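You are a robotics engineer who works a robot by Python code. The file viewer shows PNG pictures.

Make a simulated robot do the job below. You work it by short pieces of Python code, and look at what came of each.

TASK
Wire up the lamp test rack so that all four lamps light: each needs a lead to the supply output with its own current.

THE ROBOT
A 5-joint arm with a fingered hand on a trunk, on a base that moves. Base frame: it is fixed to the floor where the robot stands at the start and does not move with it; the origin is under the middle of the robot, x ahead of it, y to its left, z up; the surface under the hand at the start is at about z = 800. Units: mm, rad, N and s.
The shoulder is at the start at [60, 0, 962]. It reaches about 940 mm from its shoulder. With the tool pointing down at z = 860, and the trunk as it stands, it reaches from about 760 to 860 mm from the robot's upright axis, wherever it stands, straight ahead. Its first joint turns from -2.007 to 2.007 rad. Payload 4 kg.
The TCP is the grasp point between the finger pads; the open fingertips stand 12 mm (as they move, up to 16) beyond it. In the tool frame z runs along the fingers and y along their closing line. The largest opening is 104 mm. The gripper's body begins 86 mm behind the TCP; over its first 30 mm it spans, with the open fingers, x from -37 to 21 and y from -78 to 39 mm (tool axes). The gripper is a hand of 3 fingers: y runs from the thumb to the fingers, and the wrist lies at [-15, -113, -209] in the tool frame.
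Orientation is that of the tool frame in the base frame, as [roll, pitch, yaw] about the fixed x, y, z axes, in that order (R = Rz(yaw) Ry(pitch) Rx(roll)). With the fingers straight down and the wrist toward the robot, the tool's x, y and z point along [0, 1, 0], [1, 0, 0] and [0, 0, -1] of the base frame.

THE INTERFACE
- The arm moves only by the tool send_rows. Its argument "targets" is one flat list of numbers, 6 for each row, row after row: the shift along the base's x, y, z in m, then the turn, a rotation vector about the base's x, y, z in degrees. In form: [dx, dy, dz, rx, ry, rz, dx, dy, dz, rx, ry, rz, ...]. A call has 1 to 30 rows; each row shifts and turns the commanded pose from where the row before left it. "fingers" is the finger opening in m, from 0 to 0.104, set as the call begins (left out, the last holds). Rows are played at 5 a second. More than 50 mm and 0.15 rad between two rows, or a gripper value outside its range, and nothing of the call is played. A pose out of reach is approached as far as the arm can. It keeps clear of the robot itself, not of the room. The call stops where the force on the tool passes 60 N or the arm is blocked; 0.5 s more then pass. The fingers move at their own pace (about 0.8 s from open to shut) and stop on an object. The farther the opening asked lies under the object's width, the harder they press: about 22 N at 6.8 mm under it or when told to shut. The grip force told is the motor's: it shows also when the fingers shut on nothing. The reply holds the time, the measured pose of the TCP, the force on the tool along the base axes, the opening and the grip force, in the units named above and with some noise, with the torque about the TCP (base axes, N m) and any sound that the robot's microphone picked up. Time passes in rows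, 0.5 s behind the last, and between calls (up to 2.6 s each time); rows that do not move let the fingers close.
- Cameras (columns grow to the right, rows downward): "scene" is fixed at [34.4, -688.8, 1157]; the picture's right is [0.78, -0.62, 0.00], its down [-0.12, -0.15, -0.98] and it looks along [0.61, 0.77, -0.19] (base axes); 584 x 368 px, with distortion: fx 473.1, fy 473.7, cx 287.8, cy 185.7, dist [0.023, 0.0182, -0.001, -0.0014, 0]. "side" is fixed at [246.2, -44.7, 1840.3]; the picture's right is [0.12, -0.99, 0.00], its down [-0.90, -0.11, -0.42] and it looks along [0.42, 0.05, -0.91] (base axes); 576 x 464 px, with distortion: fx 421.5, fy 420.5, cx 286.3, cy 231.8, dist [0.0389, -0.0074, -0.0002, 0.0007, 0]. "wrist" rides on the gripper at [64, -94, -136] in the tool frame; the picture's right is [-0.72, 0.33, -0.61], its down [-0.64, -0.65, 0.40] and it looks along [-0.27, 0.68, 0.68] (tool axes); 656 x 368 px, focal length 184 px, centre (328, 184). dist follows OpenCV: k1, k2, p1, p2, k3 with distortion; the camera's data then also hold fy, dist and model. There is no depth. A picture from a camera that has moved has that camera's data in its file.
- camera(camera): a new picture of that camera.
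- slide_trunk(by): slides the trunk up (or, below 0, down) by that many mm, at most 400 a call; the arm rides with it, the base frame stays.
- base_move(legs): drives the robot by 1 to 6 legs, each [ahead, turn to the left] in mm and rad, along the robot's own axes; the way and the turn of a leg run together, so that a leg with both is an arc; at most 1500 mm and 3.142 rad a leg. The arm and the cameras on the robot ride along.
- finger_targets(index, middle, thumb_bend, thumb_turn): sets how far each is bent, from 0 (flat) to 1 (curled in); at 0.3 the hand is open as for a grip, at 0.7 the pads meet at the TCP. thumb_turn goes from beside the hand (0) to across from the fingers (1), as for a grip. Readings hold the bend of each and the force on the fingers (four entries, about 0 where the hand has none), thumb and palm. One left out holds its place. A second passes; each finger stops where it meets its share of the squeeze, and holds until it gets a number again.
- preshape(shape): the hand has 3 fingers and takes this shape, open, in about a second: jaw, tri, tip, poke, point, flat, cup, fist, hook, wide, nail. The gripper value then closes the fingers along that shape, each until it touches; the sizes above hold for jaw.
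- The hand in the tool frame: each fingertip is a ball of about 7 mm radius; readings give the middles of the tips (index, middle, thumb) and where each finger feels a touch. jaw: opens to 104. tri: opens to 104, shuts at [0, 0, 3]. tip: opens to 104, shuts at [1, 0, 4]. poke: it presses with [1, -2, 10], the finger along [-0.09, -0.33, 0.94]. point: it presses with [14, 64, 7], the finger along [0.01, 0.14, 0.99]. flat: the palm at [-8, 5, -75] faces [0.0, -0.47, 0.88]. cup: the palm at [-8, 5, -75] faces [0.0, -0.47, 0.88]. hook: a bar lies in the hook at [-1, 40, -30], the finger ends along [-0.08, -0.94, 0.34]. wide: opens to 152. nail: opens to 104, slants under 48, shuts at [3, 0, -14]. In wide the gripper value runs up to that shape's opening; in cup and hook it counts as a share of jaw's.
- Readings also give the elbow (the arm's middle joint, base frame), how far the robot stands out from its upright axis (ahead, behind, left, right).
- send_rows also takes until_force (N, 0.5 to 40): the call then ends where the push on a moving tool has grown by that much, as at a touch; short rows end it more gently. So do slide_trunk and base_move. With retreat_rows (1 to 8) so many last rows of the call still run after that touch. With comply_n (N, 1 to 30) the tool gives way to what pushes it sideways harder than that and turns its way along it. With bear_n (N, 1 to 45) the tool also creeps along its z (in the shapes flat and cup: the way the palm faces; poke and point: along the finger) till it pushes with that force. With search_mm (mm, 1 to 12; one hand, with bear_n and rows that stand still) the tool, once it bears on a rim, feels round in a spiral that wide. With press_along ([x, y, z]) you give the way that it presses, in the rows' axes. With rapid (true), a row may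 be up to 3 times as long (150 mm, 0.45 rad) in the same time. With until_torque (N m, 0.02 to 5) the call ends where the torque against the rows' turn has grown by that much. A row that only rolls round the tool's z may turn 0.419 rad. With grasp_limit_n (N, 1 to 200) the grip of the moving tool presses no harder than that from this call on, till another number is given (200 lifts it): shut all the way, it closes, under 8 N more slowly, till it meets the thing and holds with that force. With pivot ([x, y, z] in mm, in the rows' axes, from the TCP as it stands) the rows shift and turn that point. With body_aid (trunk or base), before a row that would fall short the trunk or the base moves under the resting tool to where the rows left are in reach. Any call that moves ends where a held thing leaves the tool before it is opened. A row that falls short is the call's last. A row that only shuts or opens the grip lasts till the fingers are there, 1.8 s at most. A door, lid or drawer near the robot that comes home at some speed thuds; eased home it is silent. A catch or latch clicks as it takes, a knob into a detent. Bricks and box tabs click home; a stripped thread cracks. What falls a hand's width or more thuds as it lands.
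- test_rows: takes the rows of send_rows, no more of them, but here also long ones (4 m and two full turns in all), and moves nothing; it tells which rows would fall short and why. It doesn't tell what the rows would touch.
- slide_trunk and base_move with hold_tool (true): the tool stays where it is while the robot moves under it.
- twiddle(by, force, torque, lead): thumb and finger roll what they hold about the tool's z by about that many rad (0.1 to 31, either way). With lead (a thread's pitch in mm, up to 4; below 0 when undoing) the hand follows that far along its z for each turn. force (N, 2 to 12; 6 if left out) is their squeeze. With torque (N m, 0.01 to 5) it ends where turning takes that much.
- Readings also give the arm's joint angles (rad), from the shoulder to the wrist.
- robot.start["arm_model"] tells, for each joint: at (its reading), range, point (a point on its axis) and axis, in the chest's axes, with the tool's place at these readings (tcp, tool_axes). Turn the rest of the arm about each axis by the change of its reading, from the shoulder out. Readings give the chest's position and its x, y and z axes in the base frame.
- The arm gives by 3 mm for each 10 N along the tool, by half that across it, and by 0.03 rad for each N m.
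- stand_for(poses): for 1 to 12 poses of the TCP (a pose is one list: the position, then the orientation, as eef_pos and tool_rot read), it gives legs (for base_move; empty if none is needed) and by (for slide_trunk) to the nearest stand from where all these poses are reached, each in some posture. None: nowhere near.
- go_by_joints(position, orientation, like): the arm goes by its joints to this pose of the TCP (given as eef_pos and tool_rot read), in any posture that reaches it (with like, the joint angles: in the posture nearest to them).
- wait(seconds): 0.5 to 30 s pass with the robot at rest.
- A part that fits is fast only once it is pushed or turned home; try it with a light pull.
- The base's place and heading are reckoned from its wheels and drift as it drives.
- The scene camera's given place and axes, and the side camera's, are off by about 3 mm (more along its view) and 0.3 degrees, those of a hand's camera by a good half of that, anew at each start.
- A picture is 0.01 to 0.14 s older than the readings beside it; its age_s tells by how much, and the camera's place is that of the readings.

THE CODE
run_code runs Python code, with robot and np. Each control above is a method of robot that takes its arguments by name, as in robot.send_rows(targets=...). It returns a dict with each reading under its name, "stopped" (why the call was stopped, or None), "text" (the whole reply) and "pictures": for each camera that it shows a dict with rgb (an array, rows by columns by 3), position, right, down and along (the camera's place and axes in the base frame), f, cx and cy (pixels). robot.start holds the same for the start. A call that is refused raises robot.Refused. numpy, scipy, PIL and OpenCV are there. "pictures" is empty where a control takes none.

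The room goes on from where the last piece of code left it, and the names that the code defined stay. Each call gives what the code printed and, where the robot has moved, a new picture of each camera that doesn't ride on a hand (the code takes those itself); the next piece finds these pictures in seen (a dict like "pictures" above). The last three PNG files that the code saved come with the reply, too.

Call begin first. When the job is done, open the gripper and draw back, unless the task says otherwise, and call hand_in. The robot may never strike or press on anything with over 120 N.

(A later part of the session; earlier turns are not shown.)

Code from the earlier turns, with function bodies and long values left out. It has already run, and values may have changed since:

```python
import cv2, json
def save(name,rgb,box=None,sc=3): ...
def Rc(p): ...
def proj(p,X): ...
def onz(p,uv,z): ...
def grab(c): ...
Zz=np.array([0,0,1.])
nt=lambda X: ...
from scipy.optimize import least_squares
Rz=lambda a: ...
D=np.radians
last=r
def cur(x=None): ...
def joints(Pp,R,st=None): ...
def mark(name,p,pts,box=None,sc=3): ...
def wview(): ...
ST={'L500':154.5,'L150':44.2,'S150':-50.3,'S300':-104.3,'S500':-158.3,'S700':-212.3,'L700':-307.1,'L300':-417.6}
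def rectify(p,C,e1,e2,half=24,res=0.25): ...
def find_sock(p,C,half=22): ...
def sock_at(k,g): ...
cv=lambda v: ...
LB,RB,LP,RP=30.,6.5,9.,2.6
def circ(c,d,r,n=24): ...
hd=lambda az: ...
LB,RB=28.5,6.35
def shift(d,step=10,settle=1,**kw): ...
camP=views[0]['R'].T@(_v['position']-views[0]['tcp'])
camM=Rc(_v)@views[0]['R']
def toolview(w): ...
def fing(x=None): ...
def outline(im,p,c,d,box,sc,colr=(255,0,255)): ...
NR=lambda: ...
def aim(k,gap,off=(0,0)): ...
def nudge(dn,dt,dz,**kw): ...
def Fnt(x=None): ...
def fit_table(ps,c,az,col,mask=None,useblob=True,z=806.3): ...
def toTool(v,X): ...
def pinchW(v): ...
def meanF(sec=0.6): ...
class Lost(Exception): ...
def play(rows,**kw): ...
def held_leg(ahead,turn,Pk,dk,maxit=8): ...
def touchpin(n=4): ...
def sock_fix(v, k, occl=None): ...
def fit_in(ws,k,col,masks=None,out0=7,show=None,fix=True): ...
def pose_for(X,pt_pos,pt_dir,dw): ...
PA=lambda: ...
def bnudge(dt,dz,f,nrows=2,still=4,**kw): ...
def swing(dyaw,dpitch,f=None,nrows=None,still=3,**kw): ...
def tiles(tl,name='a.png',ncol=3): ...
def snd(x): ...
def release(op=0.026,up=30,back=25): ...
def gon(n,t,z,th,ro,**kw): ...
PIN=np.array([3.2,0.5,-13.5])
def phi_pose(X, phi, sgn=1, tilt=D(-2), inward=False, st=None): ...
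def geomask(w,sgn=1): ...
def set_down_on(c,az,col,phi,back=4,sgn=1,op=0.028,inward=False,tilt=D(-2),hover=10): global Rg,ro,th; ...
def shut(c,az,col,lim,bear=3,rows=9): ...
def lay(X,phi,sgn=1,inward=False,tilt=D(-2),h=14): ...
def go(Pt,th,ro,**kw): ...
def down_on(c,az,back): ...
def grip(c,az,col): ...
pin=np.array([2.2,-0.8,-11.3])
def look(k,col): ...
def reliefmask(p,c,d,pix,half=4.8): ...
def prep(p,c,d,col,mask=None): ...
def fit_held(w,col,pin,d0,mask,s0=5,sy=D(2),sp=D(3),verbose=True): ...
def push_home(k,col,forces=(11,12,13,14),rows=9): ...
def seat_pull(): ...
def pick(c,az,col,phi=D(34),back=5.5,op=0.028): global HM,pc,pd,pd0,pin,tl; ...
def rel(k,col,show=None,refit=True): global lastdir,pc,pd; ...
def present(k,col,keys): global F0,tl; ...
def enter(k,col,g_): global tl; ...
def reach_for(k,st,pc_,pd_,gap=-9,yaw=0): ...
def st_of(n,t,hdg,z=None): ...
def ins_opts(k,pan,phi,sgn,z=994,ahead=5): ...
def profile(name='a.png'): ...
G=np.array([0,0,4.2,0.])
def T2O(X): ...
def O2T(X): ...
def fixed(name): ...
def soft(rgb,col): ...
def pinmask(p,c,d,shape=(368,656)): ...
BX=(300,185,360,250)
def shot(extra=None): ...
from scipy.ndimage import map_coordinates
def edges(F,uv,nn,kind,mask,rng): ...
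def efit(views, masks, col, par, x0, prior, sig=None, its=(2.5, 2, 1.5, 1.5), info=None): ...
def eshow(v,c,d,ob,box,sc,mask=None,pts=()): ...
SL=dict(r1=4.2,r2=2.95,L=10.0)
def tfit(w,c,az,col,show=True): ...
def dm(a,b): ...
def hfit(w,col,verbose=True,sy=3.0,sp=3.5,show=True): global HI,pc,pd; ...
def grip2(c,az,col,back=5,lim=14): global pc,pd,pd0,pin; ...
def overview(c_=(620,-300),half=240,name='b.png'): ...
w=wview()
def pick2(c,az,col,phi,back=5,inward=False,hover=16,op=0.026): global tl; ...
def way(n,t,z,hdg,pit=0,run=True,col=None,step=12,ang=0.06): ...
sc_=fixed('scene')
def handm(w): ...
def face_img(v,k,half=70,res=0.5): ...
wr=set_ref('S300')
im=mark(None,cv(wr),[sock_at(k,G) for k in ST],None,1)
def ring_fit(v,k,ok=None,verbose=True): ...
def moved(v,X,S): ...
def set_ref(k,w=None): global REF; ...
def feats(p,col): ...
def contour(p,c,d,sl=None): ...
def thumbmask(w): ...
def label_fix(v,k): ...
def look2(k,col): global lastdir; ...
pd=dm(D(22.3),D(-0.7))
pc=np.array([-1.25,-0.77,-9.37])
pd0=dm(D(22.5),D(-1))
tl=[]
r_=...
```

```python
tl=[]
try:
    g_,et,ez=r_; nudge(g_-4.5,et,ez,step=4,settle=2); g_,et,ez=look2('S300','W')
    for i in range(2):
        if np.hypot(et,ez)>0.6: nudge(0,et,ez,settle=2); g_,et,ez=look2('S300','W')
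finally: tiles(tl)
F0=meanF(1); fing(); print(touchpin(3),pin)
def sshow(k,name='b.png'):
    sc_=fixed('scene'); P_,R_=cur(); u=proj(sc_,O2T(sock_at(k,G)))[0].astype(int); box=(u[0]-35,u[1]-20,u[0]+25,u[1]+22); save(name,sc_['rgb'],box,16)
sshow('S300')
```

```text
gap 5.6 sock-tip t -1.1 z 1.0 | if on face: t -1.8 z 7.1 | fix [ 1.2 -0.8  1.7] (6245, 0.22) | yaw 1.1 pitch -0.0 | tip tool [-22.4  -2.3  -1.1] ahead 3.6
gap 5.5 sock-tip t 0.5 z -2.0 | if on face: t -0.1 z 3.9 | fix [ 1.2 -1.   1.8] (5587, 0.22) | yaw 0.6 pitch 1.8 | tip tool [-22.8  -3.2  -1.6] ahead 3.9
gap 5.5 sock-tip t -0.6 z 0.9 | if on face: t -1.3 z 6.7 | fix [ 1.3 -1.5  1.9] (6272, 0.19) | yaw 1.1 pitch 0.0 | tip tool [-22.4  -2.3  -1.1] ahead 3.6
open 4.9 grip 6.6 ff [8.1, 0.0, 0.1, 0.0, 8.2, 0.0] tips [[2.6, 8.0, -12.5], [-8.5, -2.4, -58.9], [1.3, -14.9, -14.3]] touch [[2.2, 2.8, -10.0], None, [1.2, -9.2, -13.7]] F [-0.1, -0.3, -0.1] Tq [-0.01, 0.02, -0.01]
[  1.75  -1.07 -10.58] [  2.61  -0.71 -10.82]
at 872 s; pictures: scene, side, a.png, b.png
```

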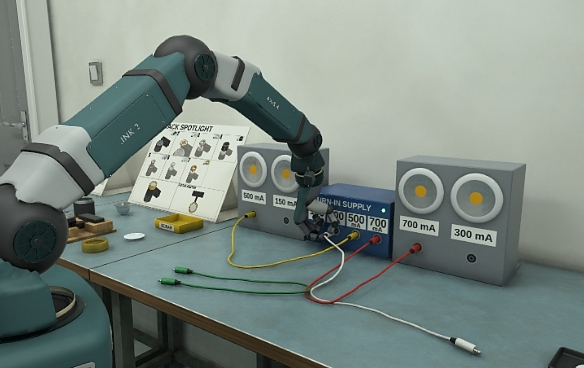

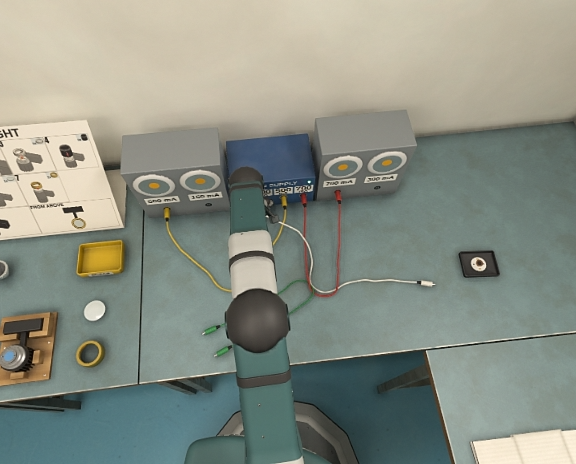

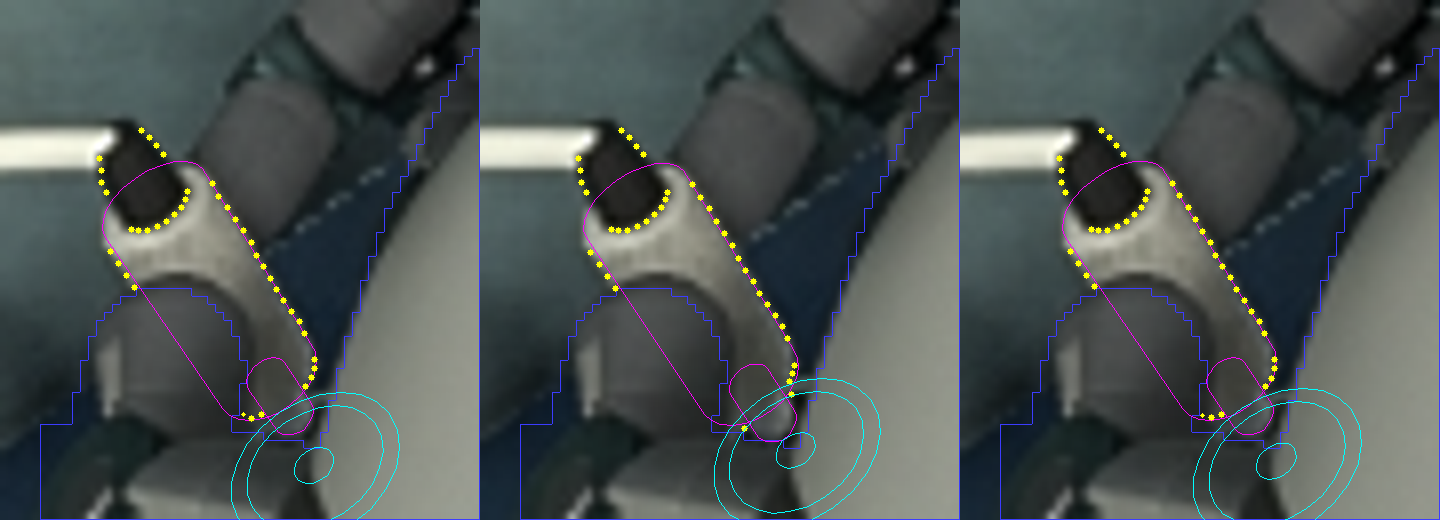

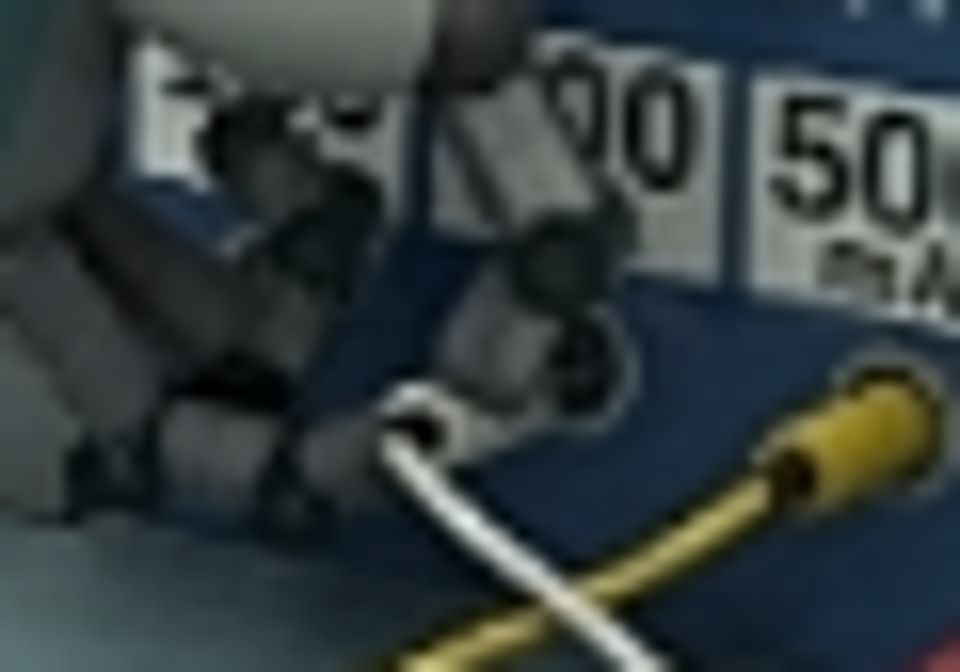

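```python
tl=[]
try:
    nudge(2,-0.4,0.5,settle=2); g_,et,ez=look2('S300','W'); p0=cur()[0]
    x=nudge(g_+5,0,0,step=0.7,settle=0,until_force=3.0); fing(); print(meanF()-F0,nt(cur()[0]-p0)); g_,et,ez=look2('S300','W')
finally: tiles(tl)
sshow('S300')
```

```text
gap 2.6 sock-tip t -1.6 z -0.3 | if on face: t -2.0 z 2.5 | fix [ 0.9 -1.2  1.3] (5480, 0.22) | yaw 3.7 pitch 0.7 | tip tool [-24.   -1.5  -1.9] ahead 4.8
STOP stopped in row 10: the force on the tool changed by as much as was asked; the commanded po
open 4.1 grip 13.8 ff [13.3, 0.0, 0.0, 0.0, 16.9, 0.0] tips [[6.7, 6.5, -12.6], [-8.5, -2.4, -58.9], [2.7, -14.0, -14.5]] touch [[5.4, 3.6, -11.7], None, [2.0, -8.9, -10.6]] F [1.2, -1.2, 1.4] Tq [0.05, -0.06, -0.06]
[ 1.02 -2.52  2.3 ] [ 5.76  0.88 -1.2 ]
gap -0.8 sock-tip t -0.6 z -2.2 | if on face: t -0.5 z -3.1 | fix [ 1.3 -1.   1.8] (4612, 0.28) | yaw 2.1 pitch 5.0 | tip tool [-22.   -3.3  -3.4] ahead 2.6
at 876 s; pictures: scene, side, a.png, b.png
```

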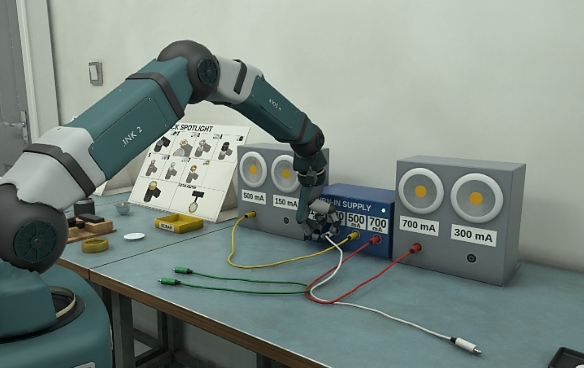

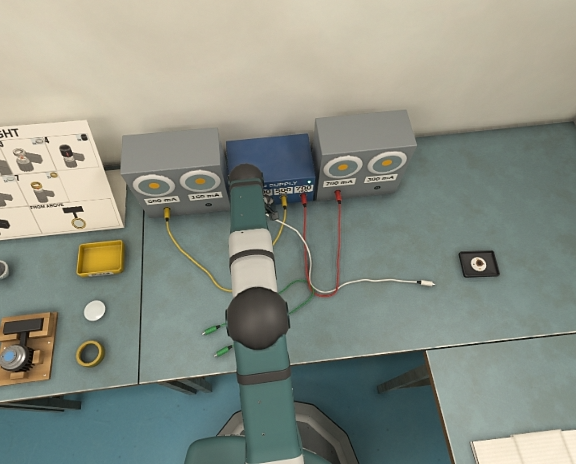

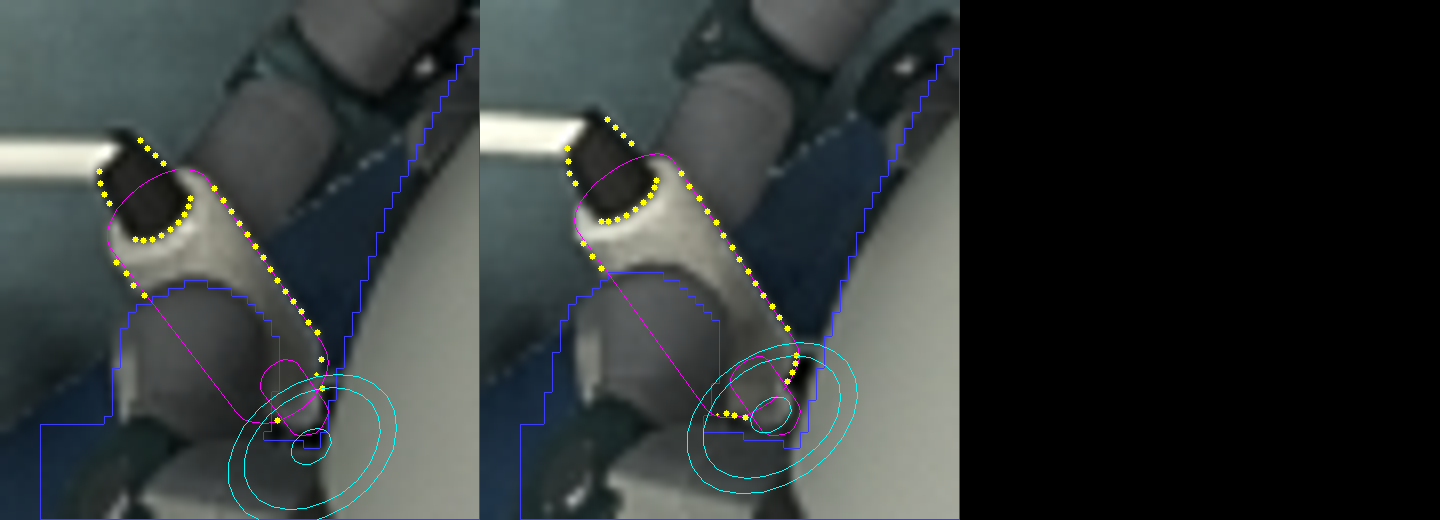

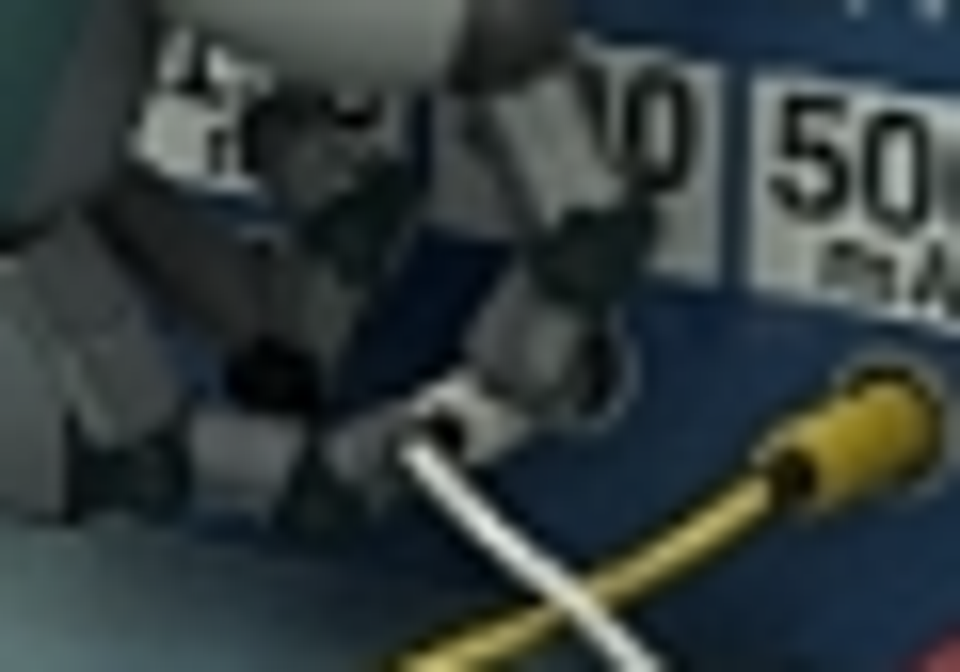

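```python
def scene_ref(k,p):
    # scene camera expressed in the odometry frame and shifted onto the socket
    q=dict(p); Rg=Rz(G[3]/1000); q['position']=T2O(p['position']); q['right'],q['down'],q['along']=(Rg@Rc(p).T).T
    n=NR(); t=np.cross(Zz,n); S=sock_at(k,G); im,g=rectify(q,S,-t,-Zz,22,0.25); L=im.astype(np.float32).max(2); A,B=np.meshgrid(g,g)
    def f(x):
        r=np.hypot(A-x[0],B-x[1]); m=r0m; bas=np.stack([np.exp(-0.5*((r[m]-c_)/1.7)**2) for c_ in np.arange(0,16,2.)]+[np.ones(m.sum())],1)
        return bas@np.linalg.lstsq(bas,L[m],rcond=None)[0]-L[m]
    X=find_sock(q,S,20)[0]; x0=[-(X-S)@t,-(X-S)[2]]; r0m=np.hypot(A-x0[0],B-x0[1])<13; o=least_squares(f,x0,diff_step=1e-2)
    print('scene sees',k,'off by',o.x); return moved(q,S-t*o.x[0]-Zz*o.x[1],S)
SREF={k:scene_ref(k,sc_) for k in ('S300',)}
SREF['L300']=scene_ref('L300',fixed('scene'))
def infit(k,col,x0=(2.5,0,0),scene=True):
    global tl,pc,pd,lastdir,pin,pd0
    w=wview(); v=label_fix(cv(w),k); s=dict(SREF[k]); s['rgb']=grab('scene')['rgb']; S=sock_at(k,G); n=NR(); t=np.cross(Zz,n)
    u=(S-v['position']); u/=np.linalg.norm(u)
    dd=lambda x:(n*np.cos(D(x[1]))+t*np.sin(D(x[1])))*np.cos(D(x[2]))+Zz*np.sin(D(x[2]))
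    cc=lambda x:S+t*x[3]+Zz*x[4]-dd(x)*(LB/2+LP-x[0])
    def vv(x): p=dict(v); p['position']=v['position']+u*x[5]; return p
    def pr(x):
        p=vv(x); c_=toTool(p,cc(x)); d_=camM.T@Rc(p)@dd(x); off=pin-c_; off=off-d_*(off@d_)
        return np.r_[x[1:3]/6,x[3:5]/0.35,x[5]/1.0,off/1.2]
    inf={}; m=thumbmask(w)
    x=efit([v],[m],col,lambda x,i:(vv(x),cc(x),dd(x)),[*x0,0,0,0],pr,its=(3,2,1.5,1.5),info=inf)
    print('in %.1f yaw %.1f pitch %.1f'%tuple(x[:3]),x[3:].round(1),'sd',np.sqrt(np.diag(inf['cov']))[:3].round(1),'rms %.2f'%inf['rms'])
    pc=toTool(vv(x),cc(x)); pd=camM.T@Rc(v)@dd(x); lastdir=(x[1],x[2]); print('   phi %.1f ahead %.1f'%(np.degrees(np.arctan2(pd[2],-pd[0])),(pc-pin)@pd))
    tl.append(eshow(vv(x),cc(x),dd(x),inf['obs'][0],BX,8,m,[S]))
    uu=proj(s,S-n*18)[0].astype(int); box=(uu[0]-15,uu[1]-16,uu[0]+15,uu[1]+16); im=outline(mark(None,s,[S,cc(x)-dd(x)*LB/2,cc(x)-dd(x)*(LB/2+10)],box,16),s,cc(x),dd(x),box,16)
    tl.append(np.vstack([im,im[:8]*0])); return x
tl=[]; xi=infit('S300','W'); tiles(tl)
```

```text
scene sees S300 off by [0.17 3.72]
scene sees L300 off by [0.55 3.66]
in 2.5 yaw 1.8 pitch 5.4 [0.6 0.2 1.4] sd [0.5 0.4 1.2] rms 0.27
   phi 16.3 ahead 3.2
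at 876 s; pictures: a.png
```

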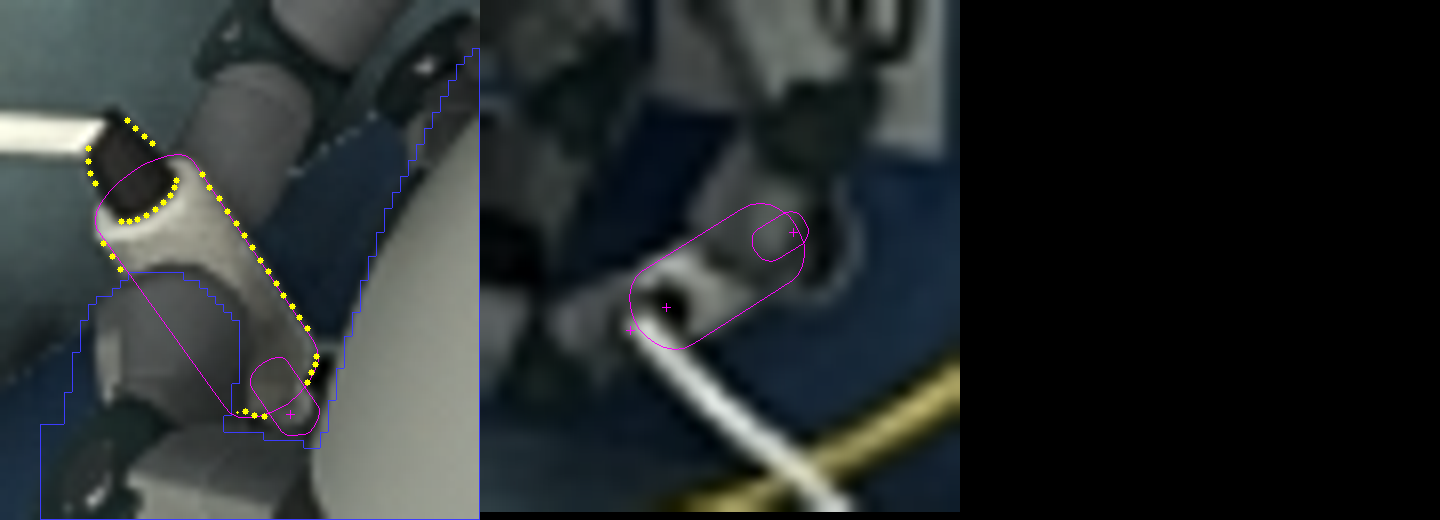

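```python
tl=[]
try:
    x=swing(-1.0,-4.5,4); fing(); print(x.get('mean force'),meanF()-F0); xi=infit('S300','W',(2.5,1,1))
finally: tiles(tl)
```

```text
open 4.2 grip 14.1 ff [14.1, 0.0, 0.0, 0.0, 17.1, 0.0] tips [[6.7, 6.5, -12.6], [-8.5, -2.4, -58.9], [3.7, -14.6, -14.5]] touch [[5.6, 3.0, -11.4], None, [3.1, -10.2, -11.3]] F [-3.1, -3.0, 2.0] Tq [0.0, -0.09, -0.02]
[-2.67, -2.49, 2.05] [-2.86 -2.79  2.2 ]
in 3.1 yaw 0.5 pitch 2.0 [0.4 0.2 1.1] sd [0.5 0.4 1.3] rms 0.23
   phi 15.3 ahead 2.6
at 878 s; pictures: scene, side, a.png
```

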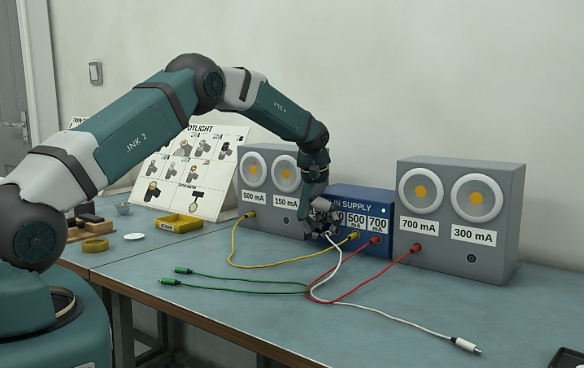

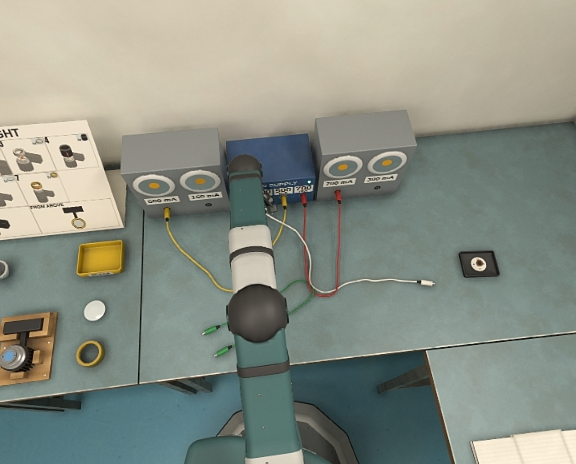

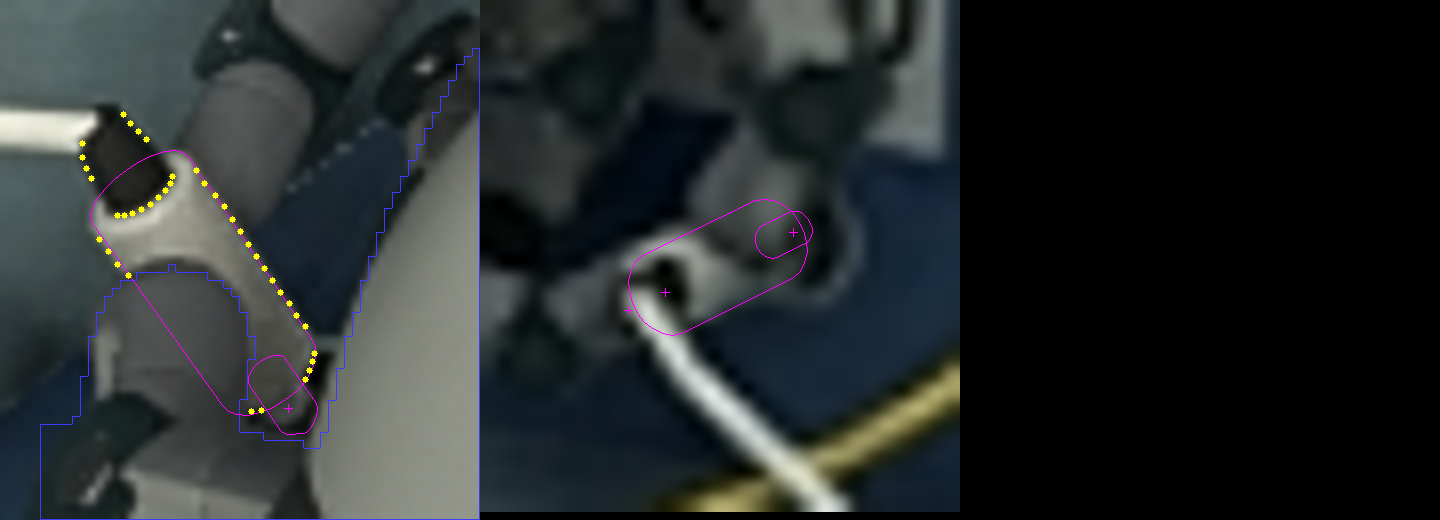

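```python
def push2(k,col,forces=(11,12,12),rows=8):
    global xi
    for f_ in forces:
        p0=cur()[0]; x=play([[0]*6]*rows,bear_n=f_,press_along=PA()); print(snd(x),(Fnt()-F0).round(1),'moved',nt(cur()[0]-p0).round(1),last['opening'],last['finger forces'],last['fingertips'],last.get('touch'))
        adv=float(np.clip((cur()[0]-p0)@NR()-1.5,0,6.5)); xi=infit(k,col,(min(9,xi[0]+adv),xi[1],xi[2]))
        if snd(x): return True
        if max(abs(xi[1]),abs(xi[2]))>5: return False
    return False
tl=[]
try:
    play([[0]*6],fingers=0.0,grasp_limit_n=18)
    ok=push2('S300','W',(11,12)); print(ok)
finally: tiles(tl,ncol=4)
```

```text
[] [-8.2 -0.2 -1.4] moved [ 2.1  0.8 -1.6] 4.2 [19.8, 0.0, 0.0, 0.1, 20.1, 0.0] [[4.2, 8.4, -13.2], [-8.5, -2.4, -58.9], [4.7, -14.5, -14.6]] [[1.0, 3.4, -9.7], None, [3.2, -8.3, -11.1]]
in 4.7 yaw -2.0 pitch 3.9 [0.4 0.1 0.8] sd [0.5 0.5 1.4] rms 0.24
   phi 15.2 ahead 1.8
[] [-6.8 -3.2  0.1] moved [ 2.1 -1.2  2.4] 4.1 [19.3, 0.1, 0.0, 0.1, 22.8, 0.1] [[4.2, 8.4, -13.2], [-8.5, -2.4, -58.9], [3.3, -13.7, -15.6]] [[1.6, 3.3, -10.0], None, [1.4, -8.9, -11.2]]
in 7.4 yaw -0.6 pitch 3.0 [0.6 0.2 1.6] sd [0.5 0.5 1.4] rms 0.23
   phi 15.1 ahead 2.3
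False
at 883 s; pictures: scene, side, a.png
```

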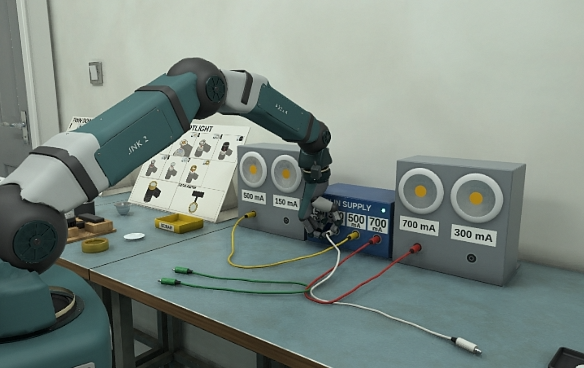

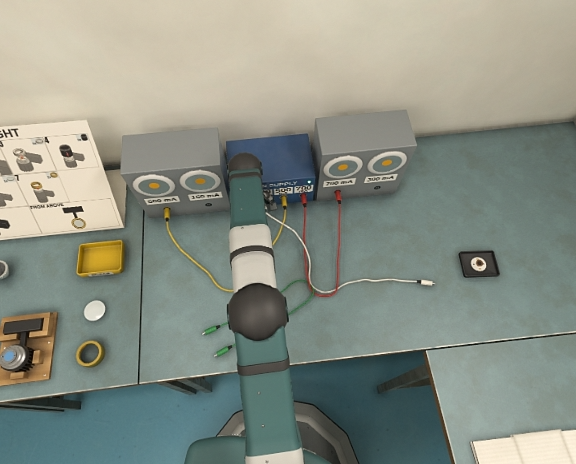

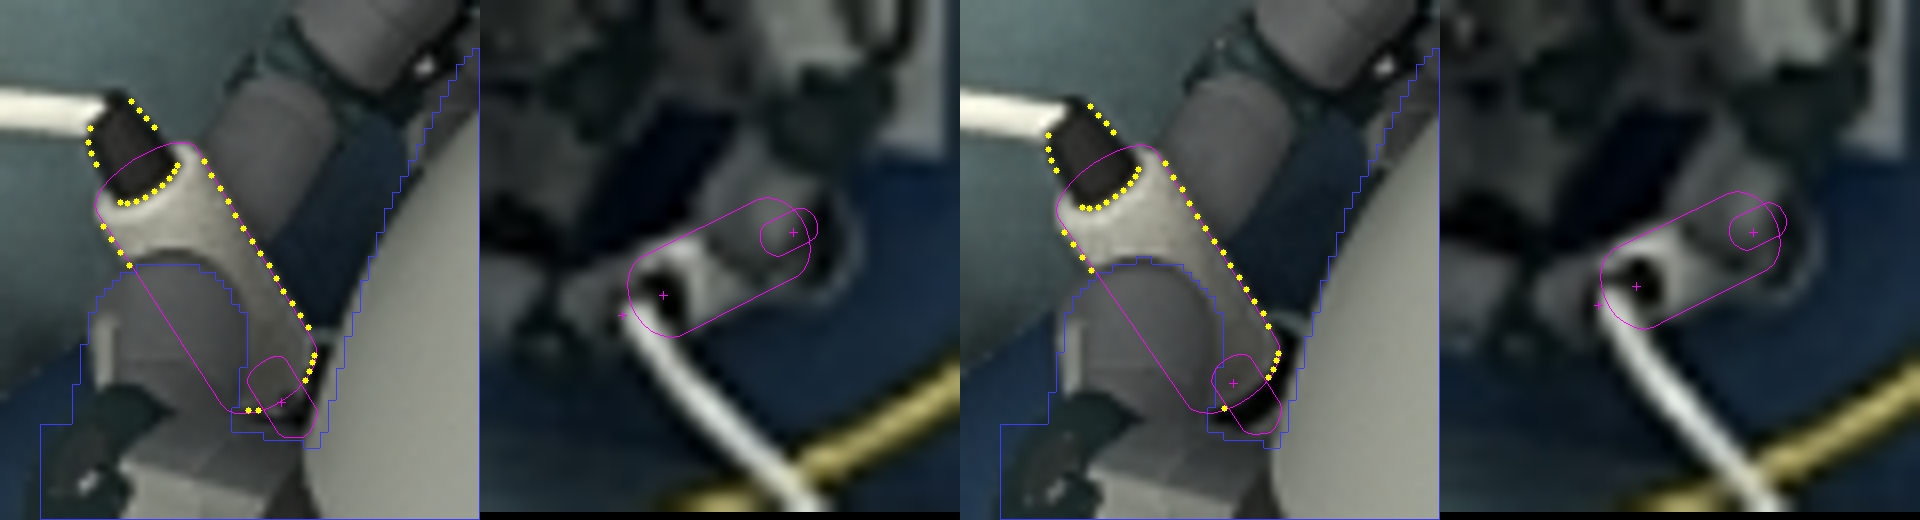

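```python
tl=[]
try:
    ok=push2('S300','W',(12,12,13)); print(ok)
finally: tiles(tl,ncol=4)
```

```text
['heard: snap'] [-10.2  -1.9   1.1] moved [ 2.3 -0.3 -0.1] 4.0 [19.3, 0.0, 0.1, 0.1, 22.9, 0.0] [[4.2, 8.4, -13.2], [-8.5, -2.4, -58.9], [3.3, -13.7, -15.6]] [[2.9, 3.0, -10.0], None, [1.6, -9.6, -10.8]]
in 9.1 yaw -0.1 pitch 2.0 [0.4 0.2 0.9] sd [0.4 0.5 1.4] rms 0.20
   phi 15.4 ahead 1.9
True
at 885 s; pictures: scene, side, a.png
```

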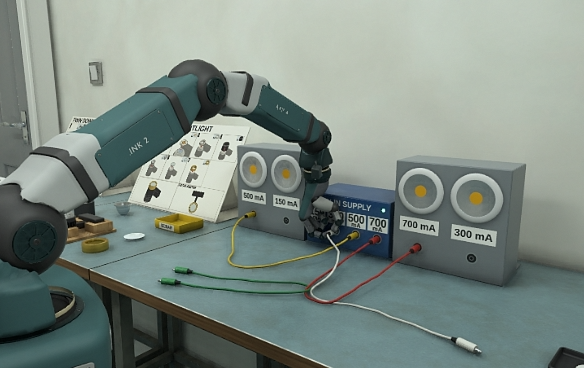

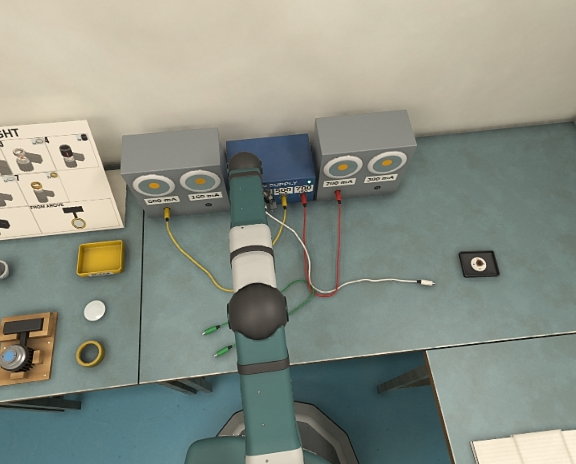

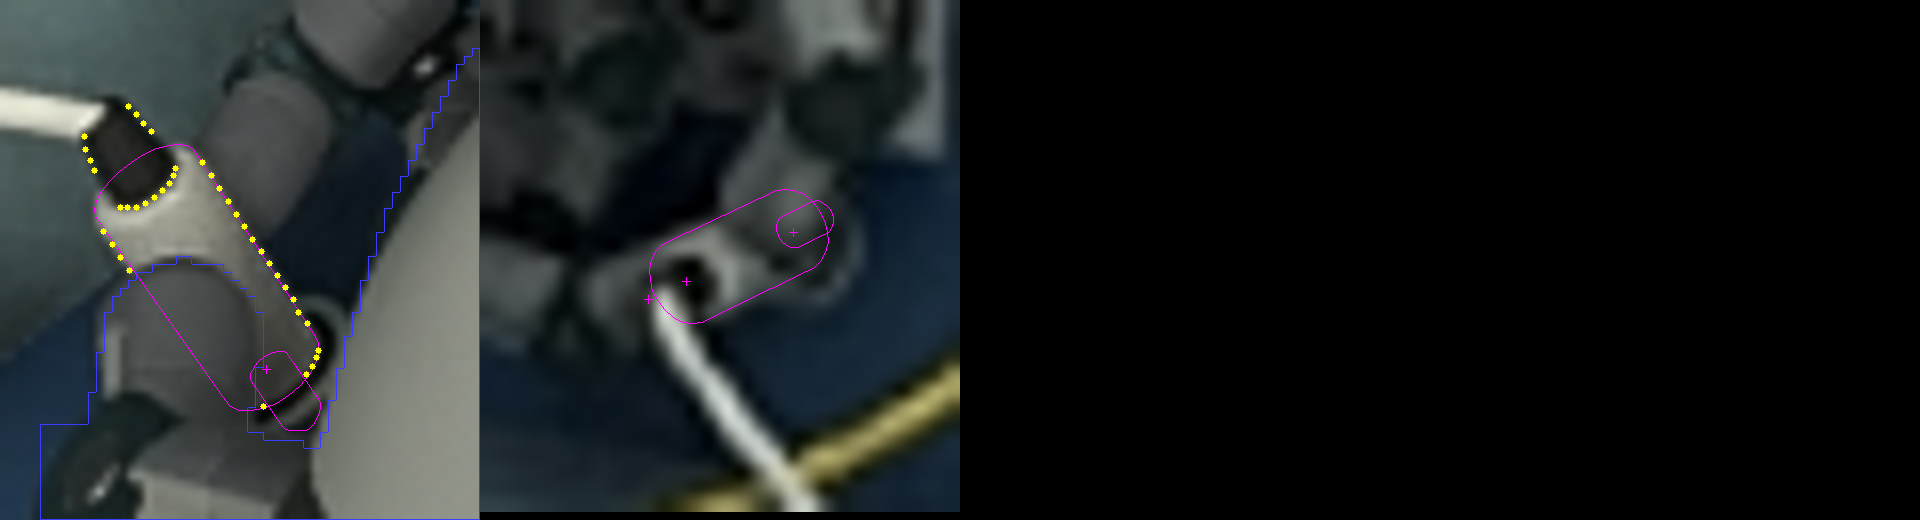

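```python
seat_pull(); release(op=0.022); shift(-NR()*40+Zz*50,step=15,settle=2)
w=wview(); save('a.png',w['rgb'],sc=2); overview()
```

```text
seat [] [-10.47  -1.52   1.9 ]
pull [ 3.99 -4.29  0.5 ] hand moved [-1.22  0.5  -0.3 ] []
at 901 s; pictures: scene, side, a.png, b.png
```

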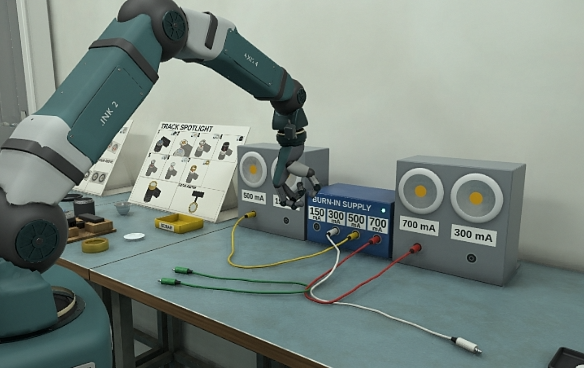

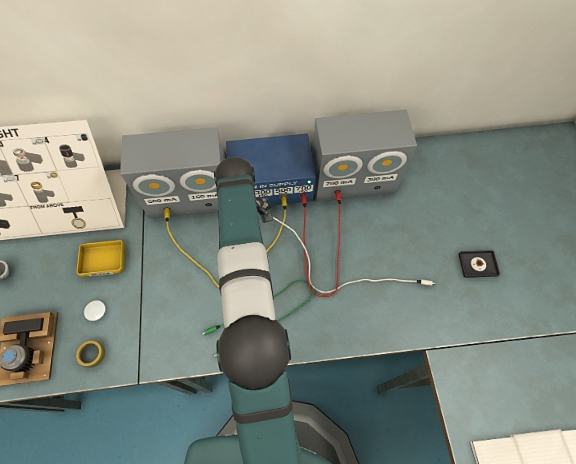

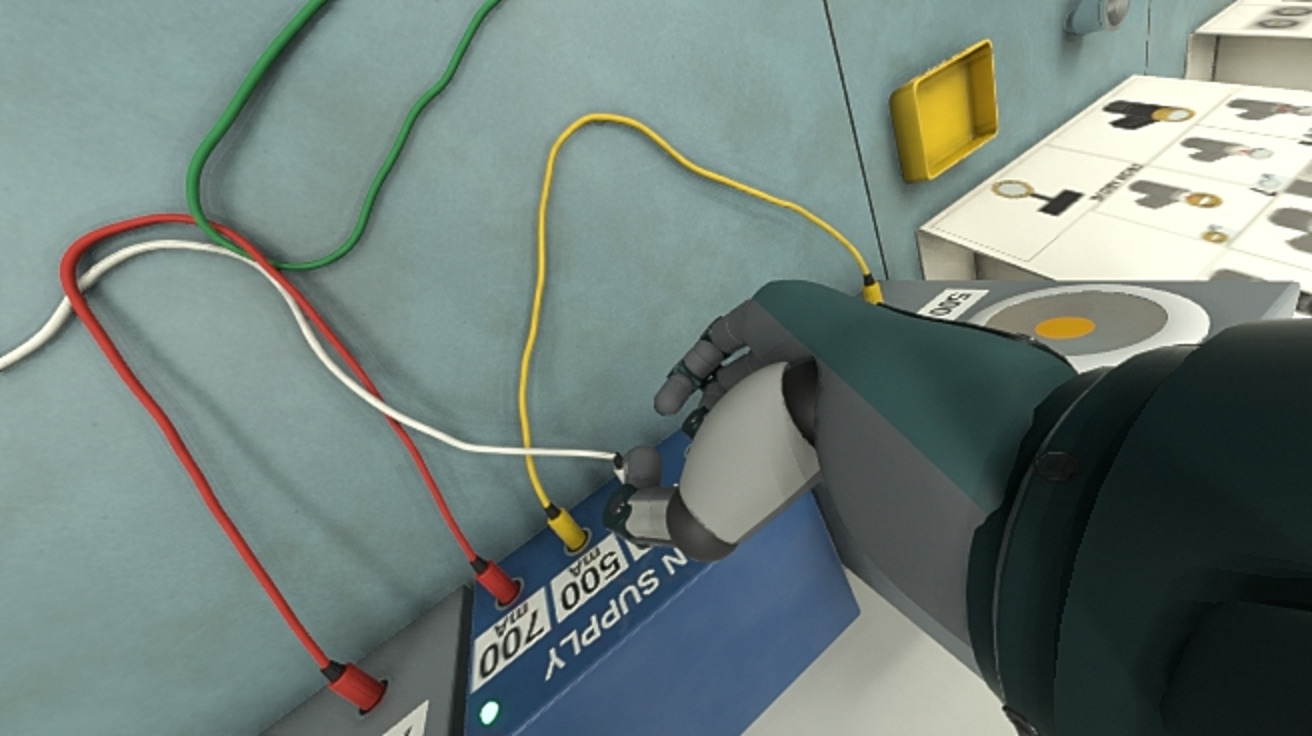

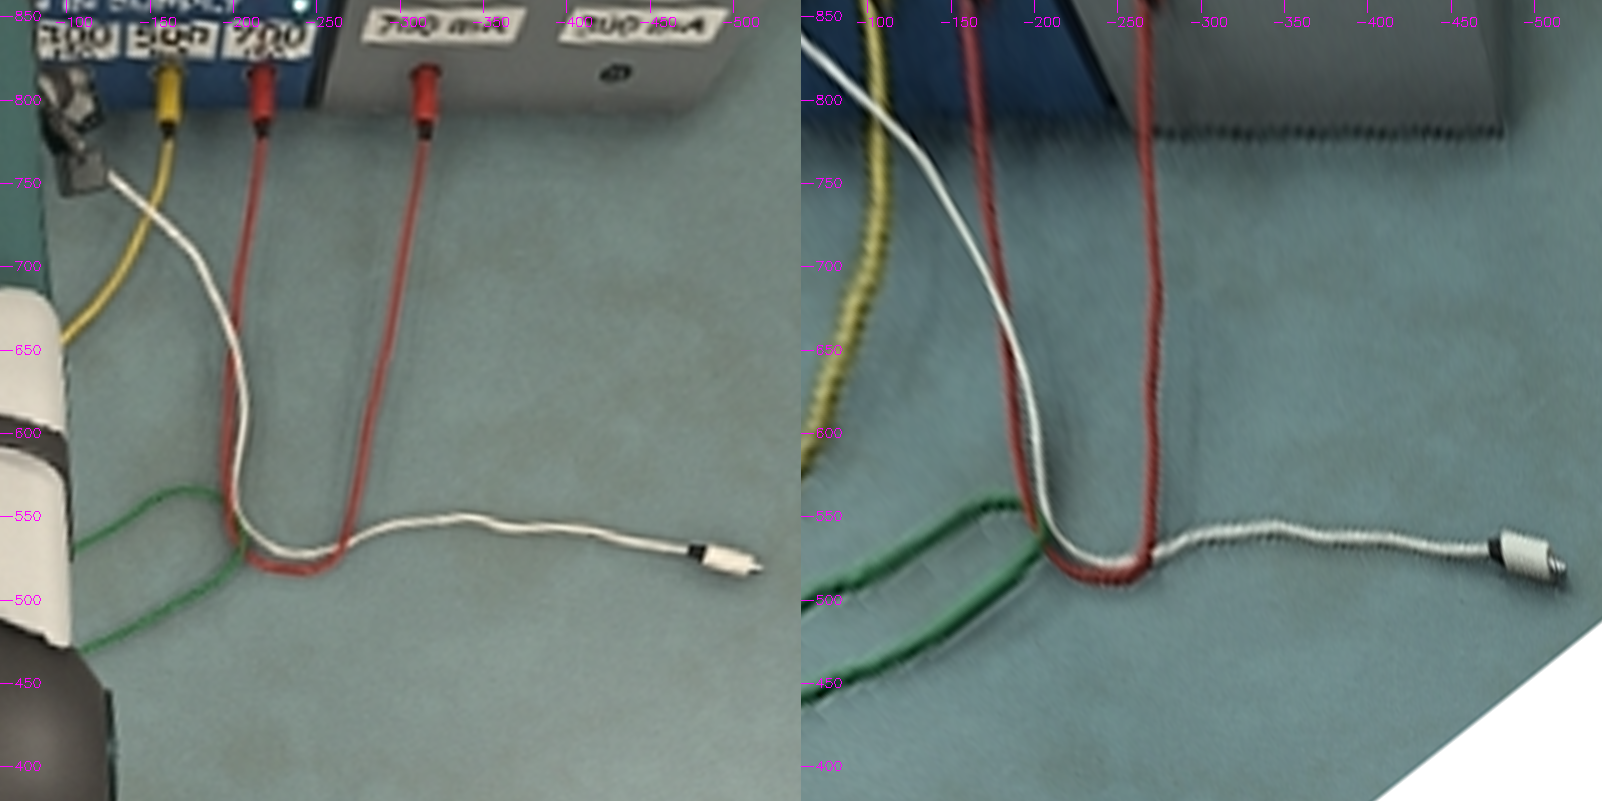

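```python
for ph in (20,25,30,33):
    d_=dm(D(ph),0); print(ph,np.round(reach_for('L300',None,PIN+d_*4,d_)[:4],1))
pd=dm(D(29),0); pc=PIN+pd*4
play([[0]*6]*2,fingers=0.007)
Pp,th,ro,R=aim('L300',55,(45,30)); go(Pp+Zz*70-NR()*20,th,ro,step=20); go(Pp,th,ro,step=12,settle=2)
wr=set_ref('L300'); im=mark(None,cv(wr),[sock_at(k,G) for k in ST],None,1); im[handm(wr)]//=2; save('a.png',im,(120,60,520,368),3)
```

```text
20 [ 684.1  162.5 -128.2   46.3]
25 [ 665.6  158.2 -132.2   49.3]
30 [ 647.7  153.9 -136.4   52.7]
33 [ 637.3  151.3 -139.2   54.9]
go err [-0.19  0.17  0.88] [ 0.22 -0.48] F [-0.1, 0.0, 0.9]
go err [1.   0.15 0.18] [-0.13  0.15] F [0.8, -0.6, 0.4]
ring L300 [-0.01  1.58 -2.75] r 8.61 rms 0.72
ring L300 [-0.  0.  0.] r 8.56 rms 0.72
at 908 s; pictures: scene, side, b.png, a.png
```

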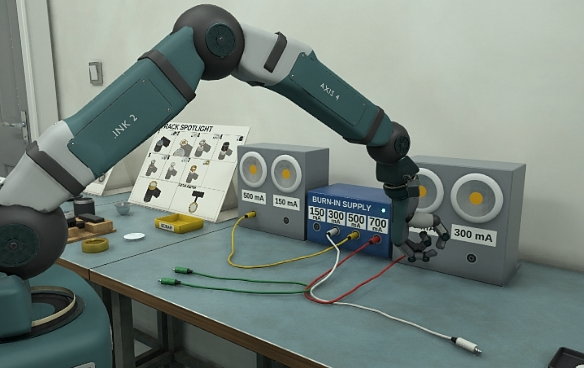

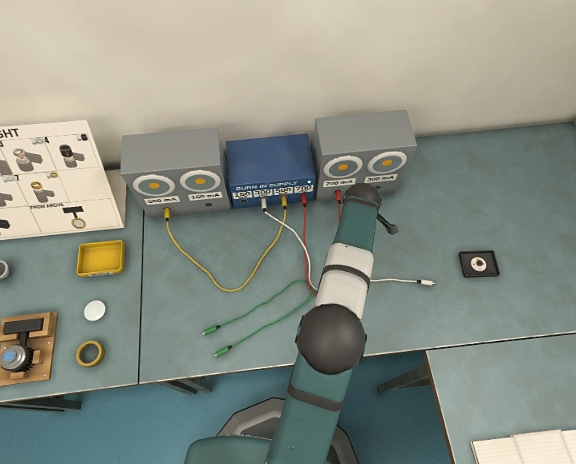

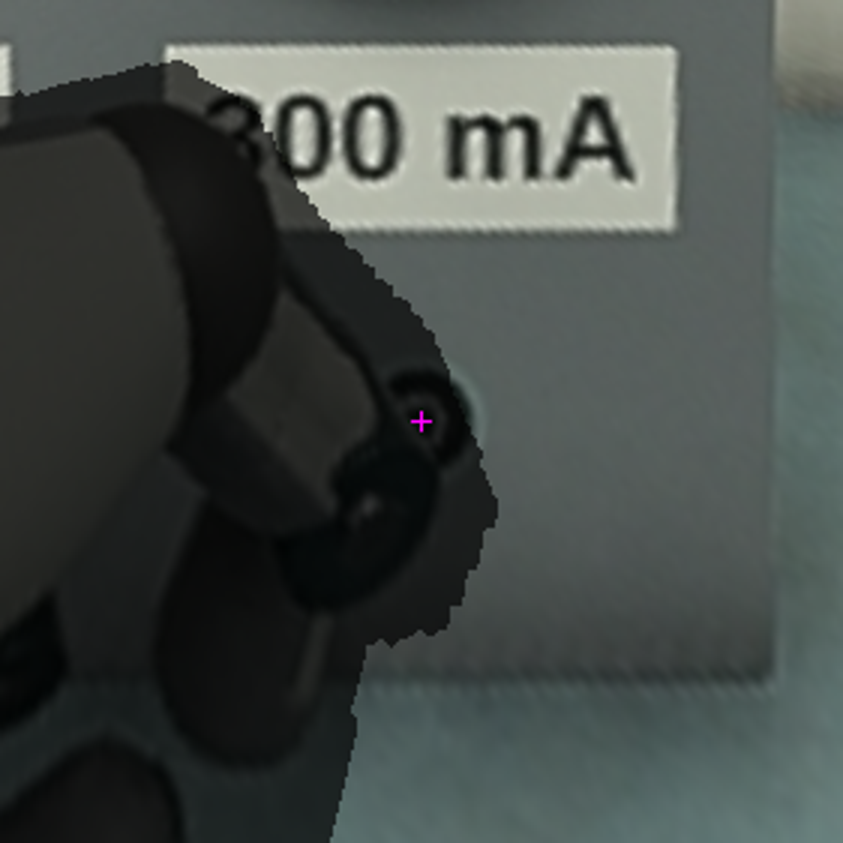

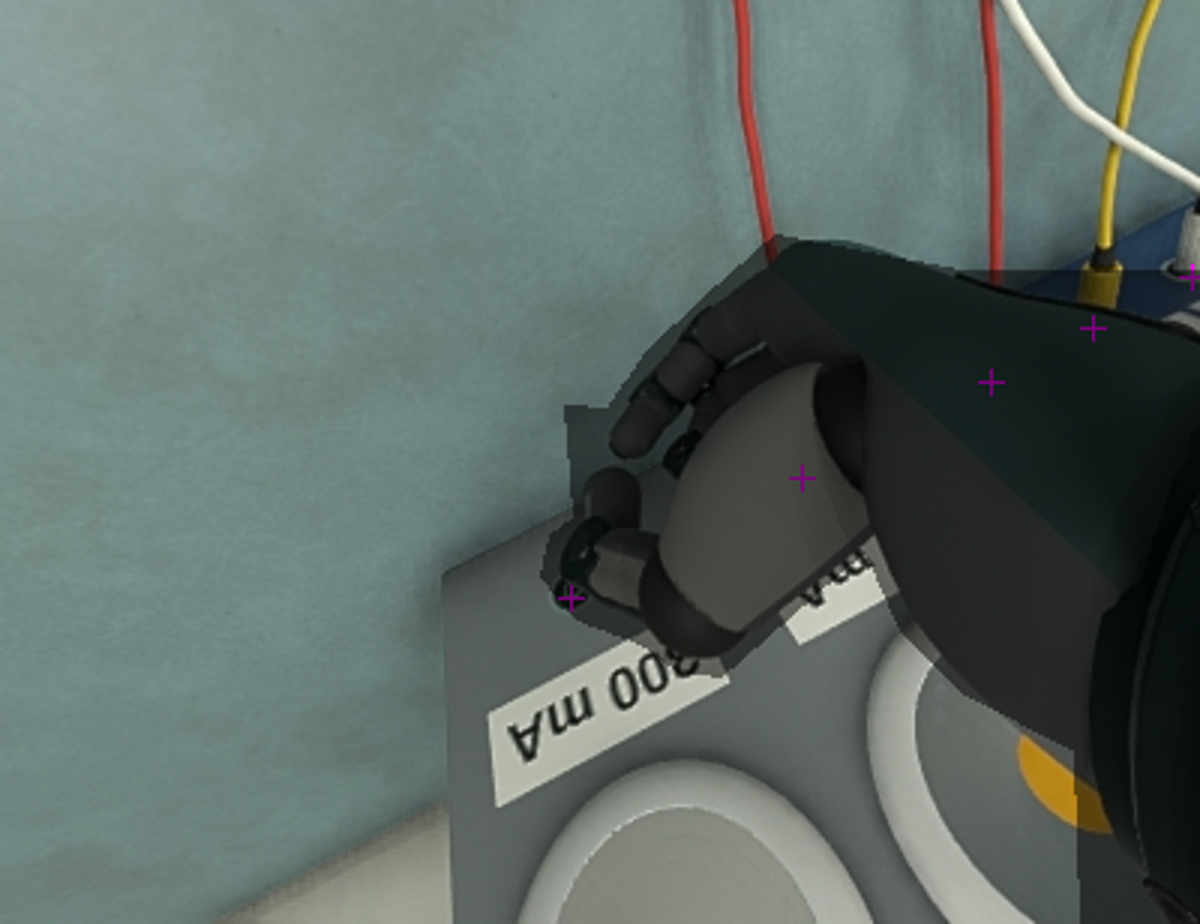

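```python
G=G+np.array([-2.0,0.9,-0.8,0])
nudge(-15,18,-3,settle=2)
wr=set_ref('L300'); SREF['L300']=scene_ref('L300',fixed('scene'))
shift(-NR()*60+Zz*30,step=15)
sd_=fixed('side'); X=onz(sd_,(428,283),806.3); cW2,aW2=fit_table([sd_],X,D(-103),'W'); c,az=T2O(cW2),aW2
Pg,th,ro,Rg,azh=phi_pose(c-5*hd(az),D(33),-1); print(np.degrees([th,ro,azh]),joints(Pg,Rg))
go(Pg+[0,0,80],th,ro,step=20); play([[0]*6]*2,fingers=0.026,grasp_limit_n=200); go(Pg+[0,0,40],th,ro,settle=2)
w=wview(); v=cv(w); c,az=fit_table([v],c,az,'Wc',geomask(w),False); mark('a.png',v,[c,pinchW(v)],None,2)
```

```text
ring L300 [-0.    0.55  0.03] r 8.72 rms 0.11
ring L300 [ 0. -0. -0.] r 8.72 rms 0.11
scene sees L300 off by [0.55 2.87]
W n,t,z [ 523.48 -495.    806.3 ] az -105.7 rms 0.155
[130.42 -45.65 -99.24] (array([ 0.5 ,  0.58,  2.01, -0.31, -0.8 ]), np.float64(436.1590005519433), np.float64(2.2762552910542597))
go err [-1.62  1.34  0.49] [0.1  0.04] F [0.1, 0.3, 0.3]
go err [-0.82 -2.46  0.49] [ 0.04 -0.13] F [0.3, 0.3, 0.4]
Wc n,t,z [ 513.67 -494.35  806.3 ] az -103.9 rms 0.102
at 917 s; pictures: scene, side, b.png, a.png
```

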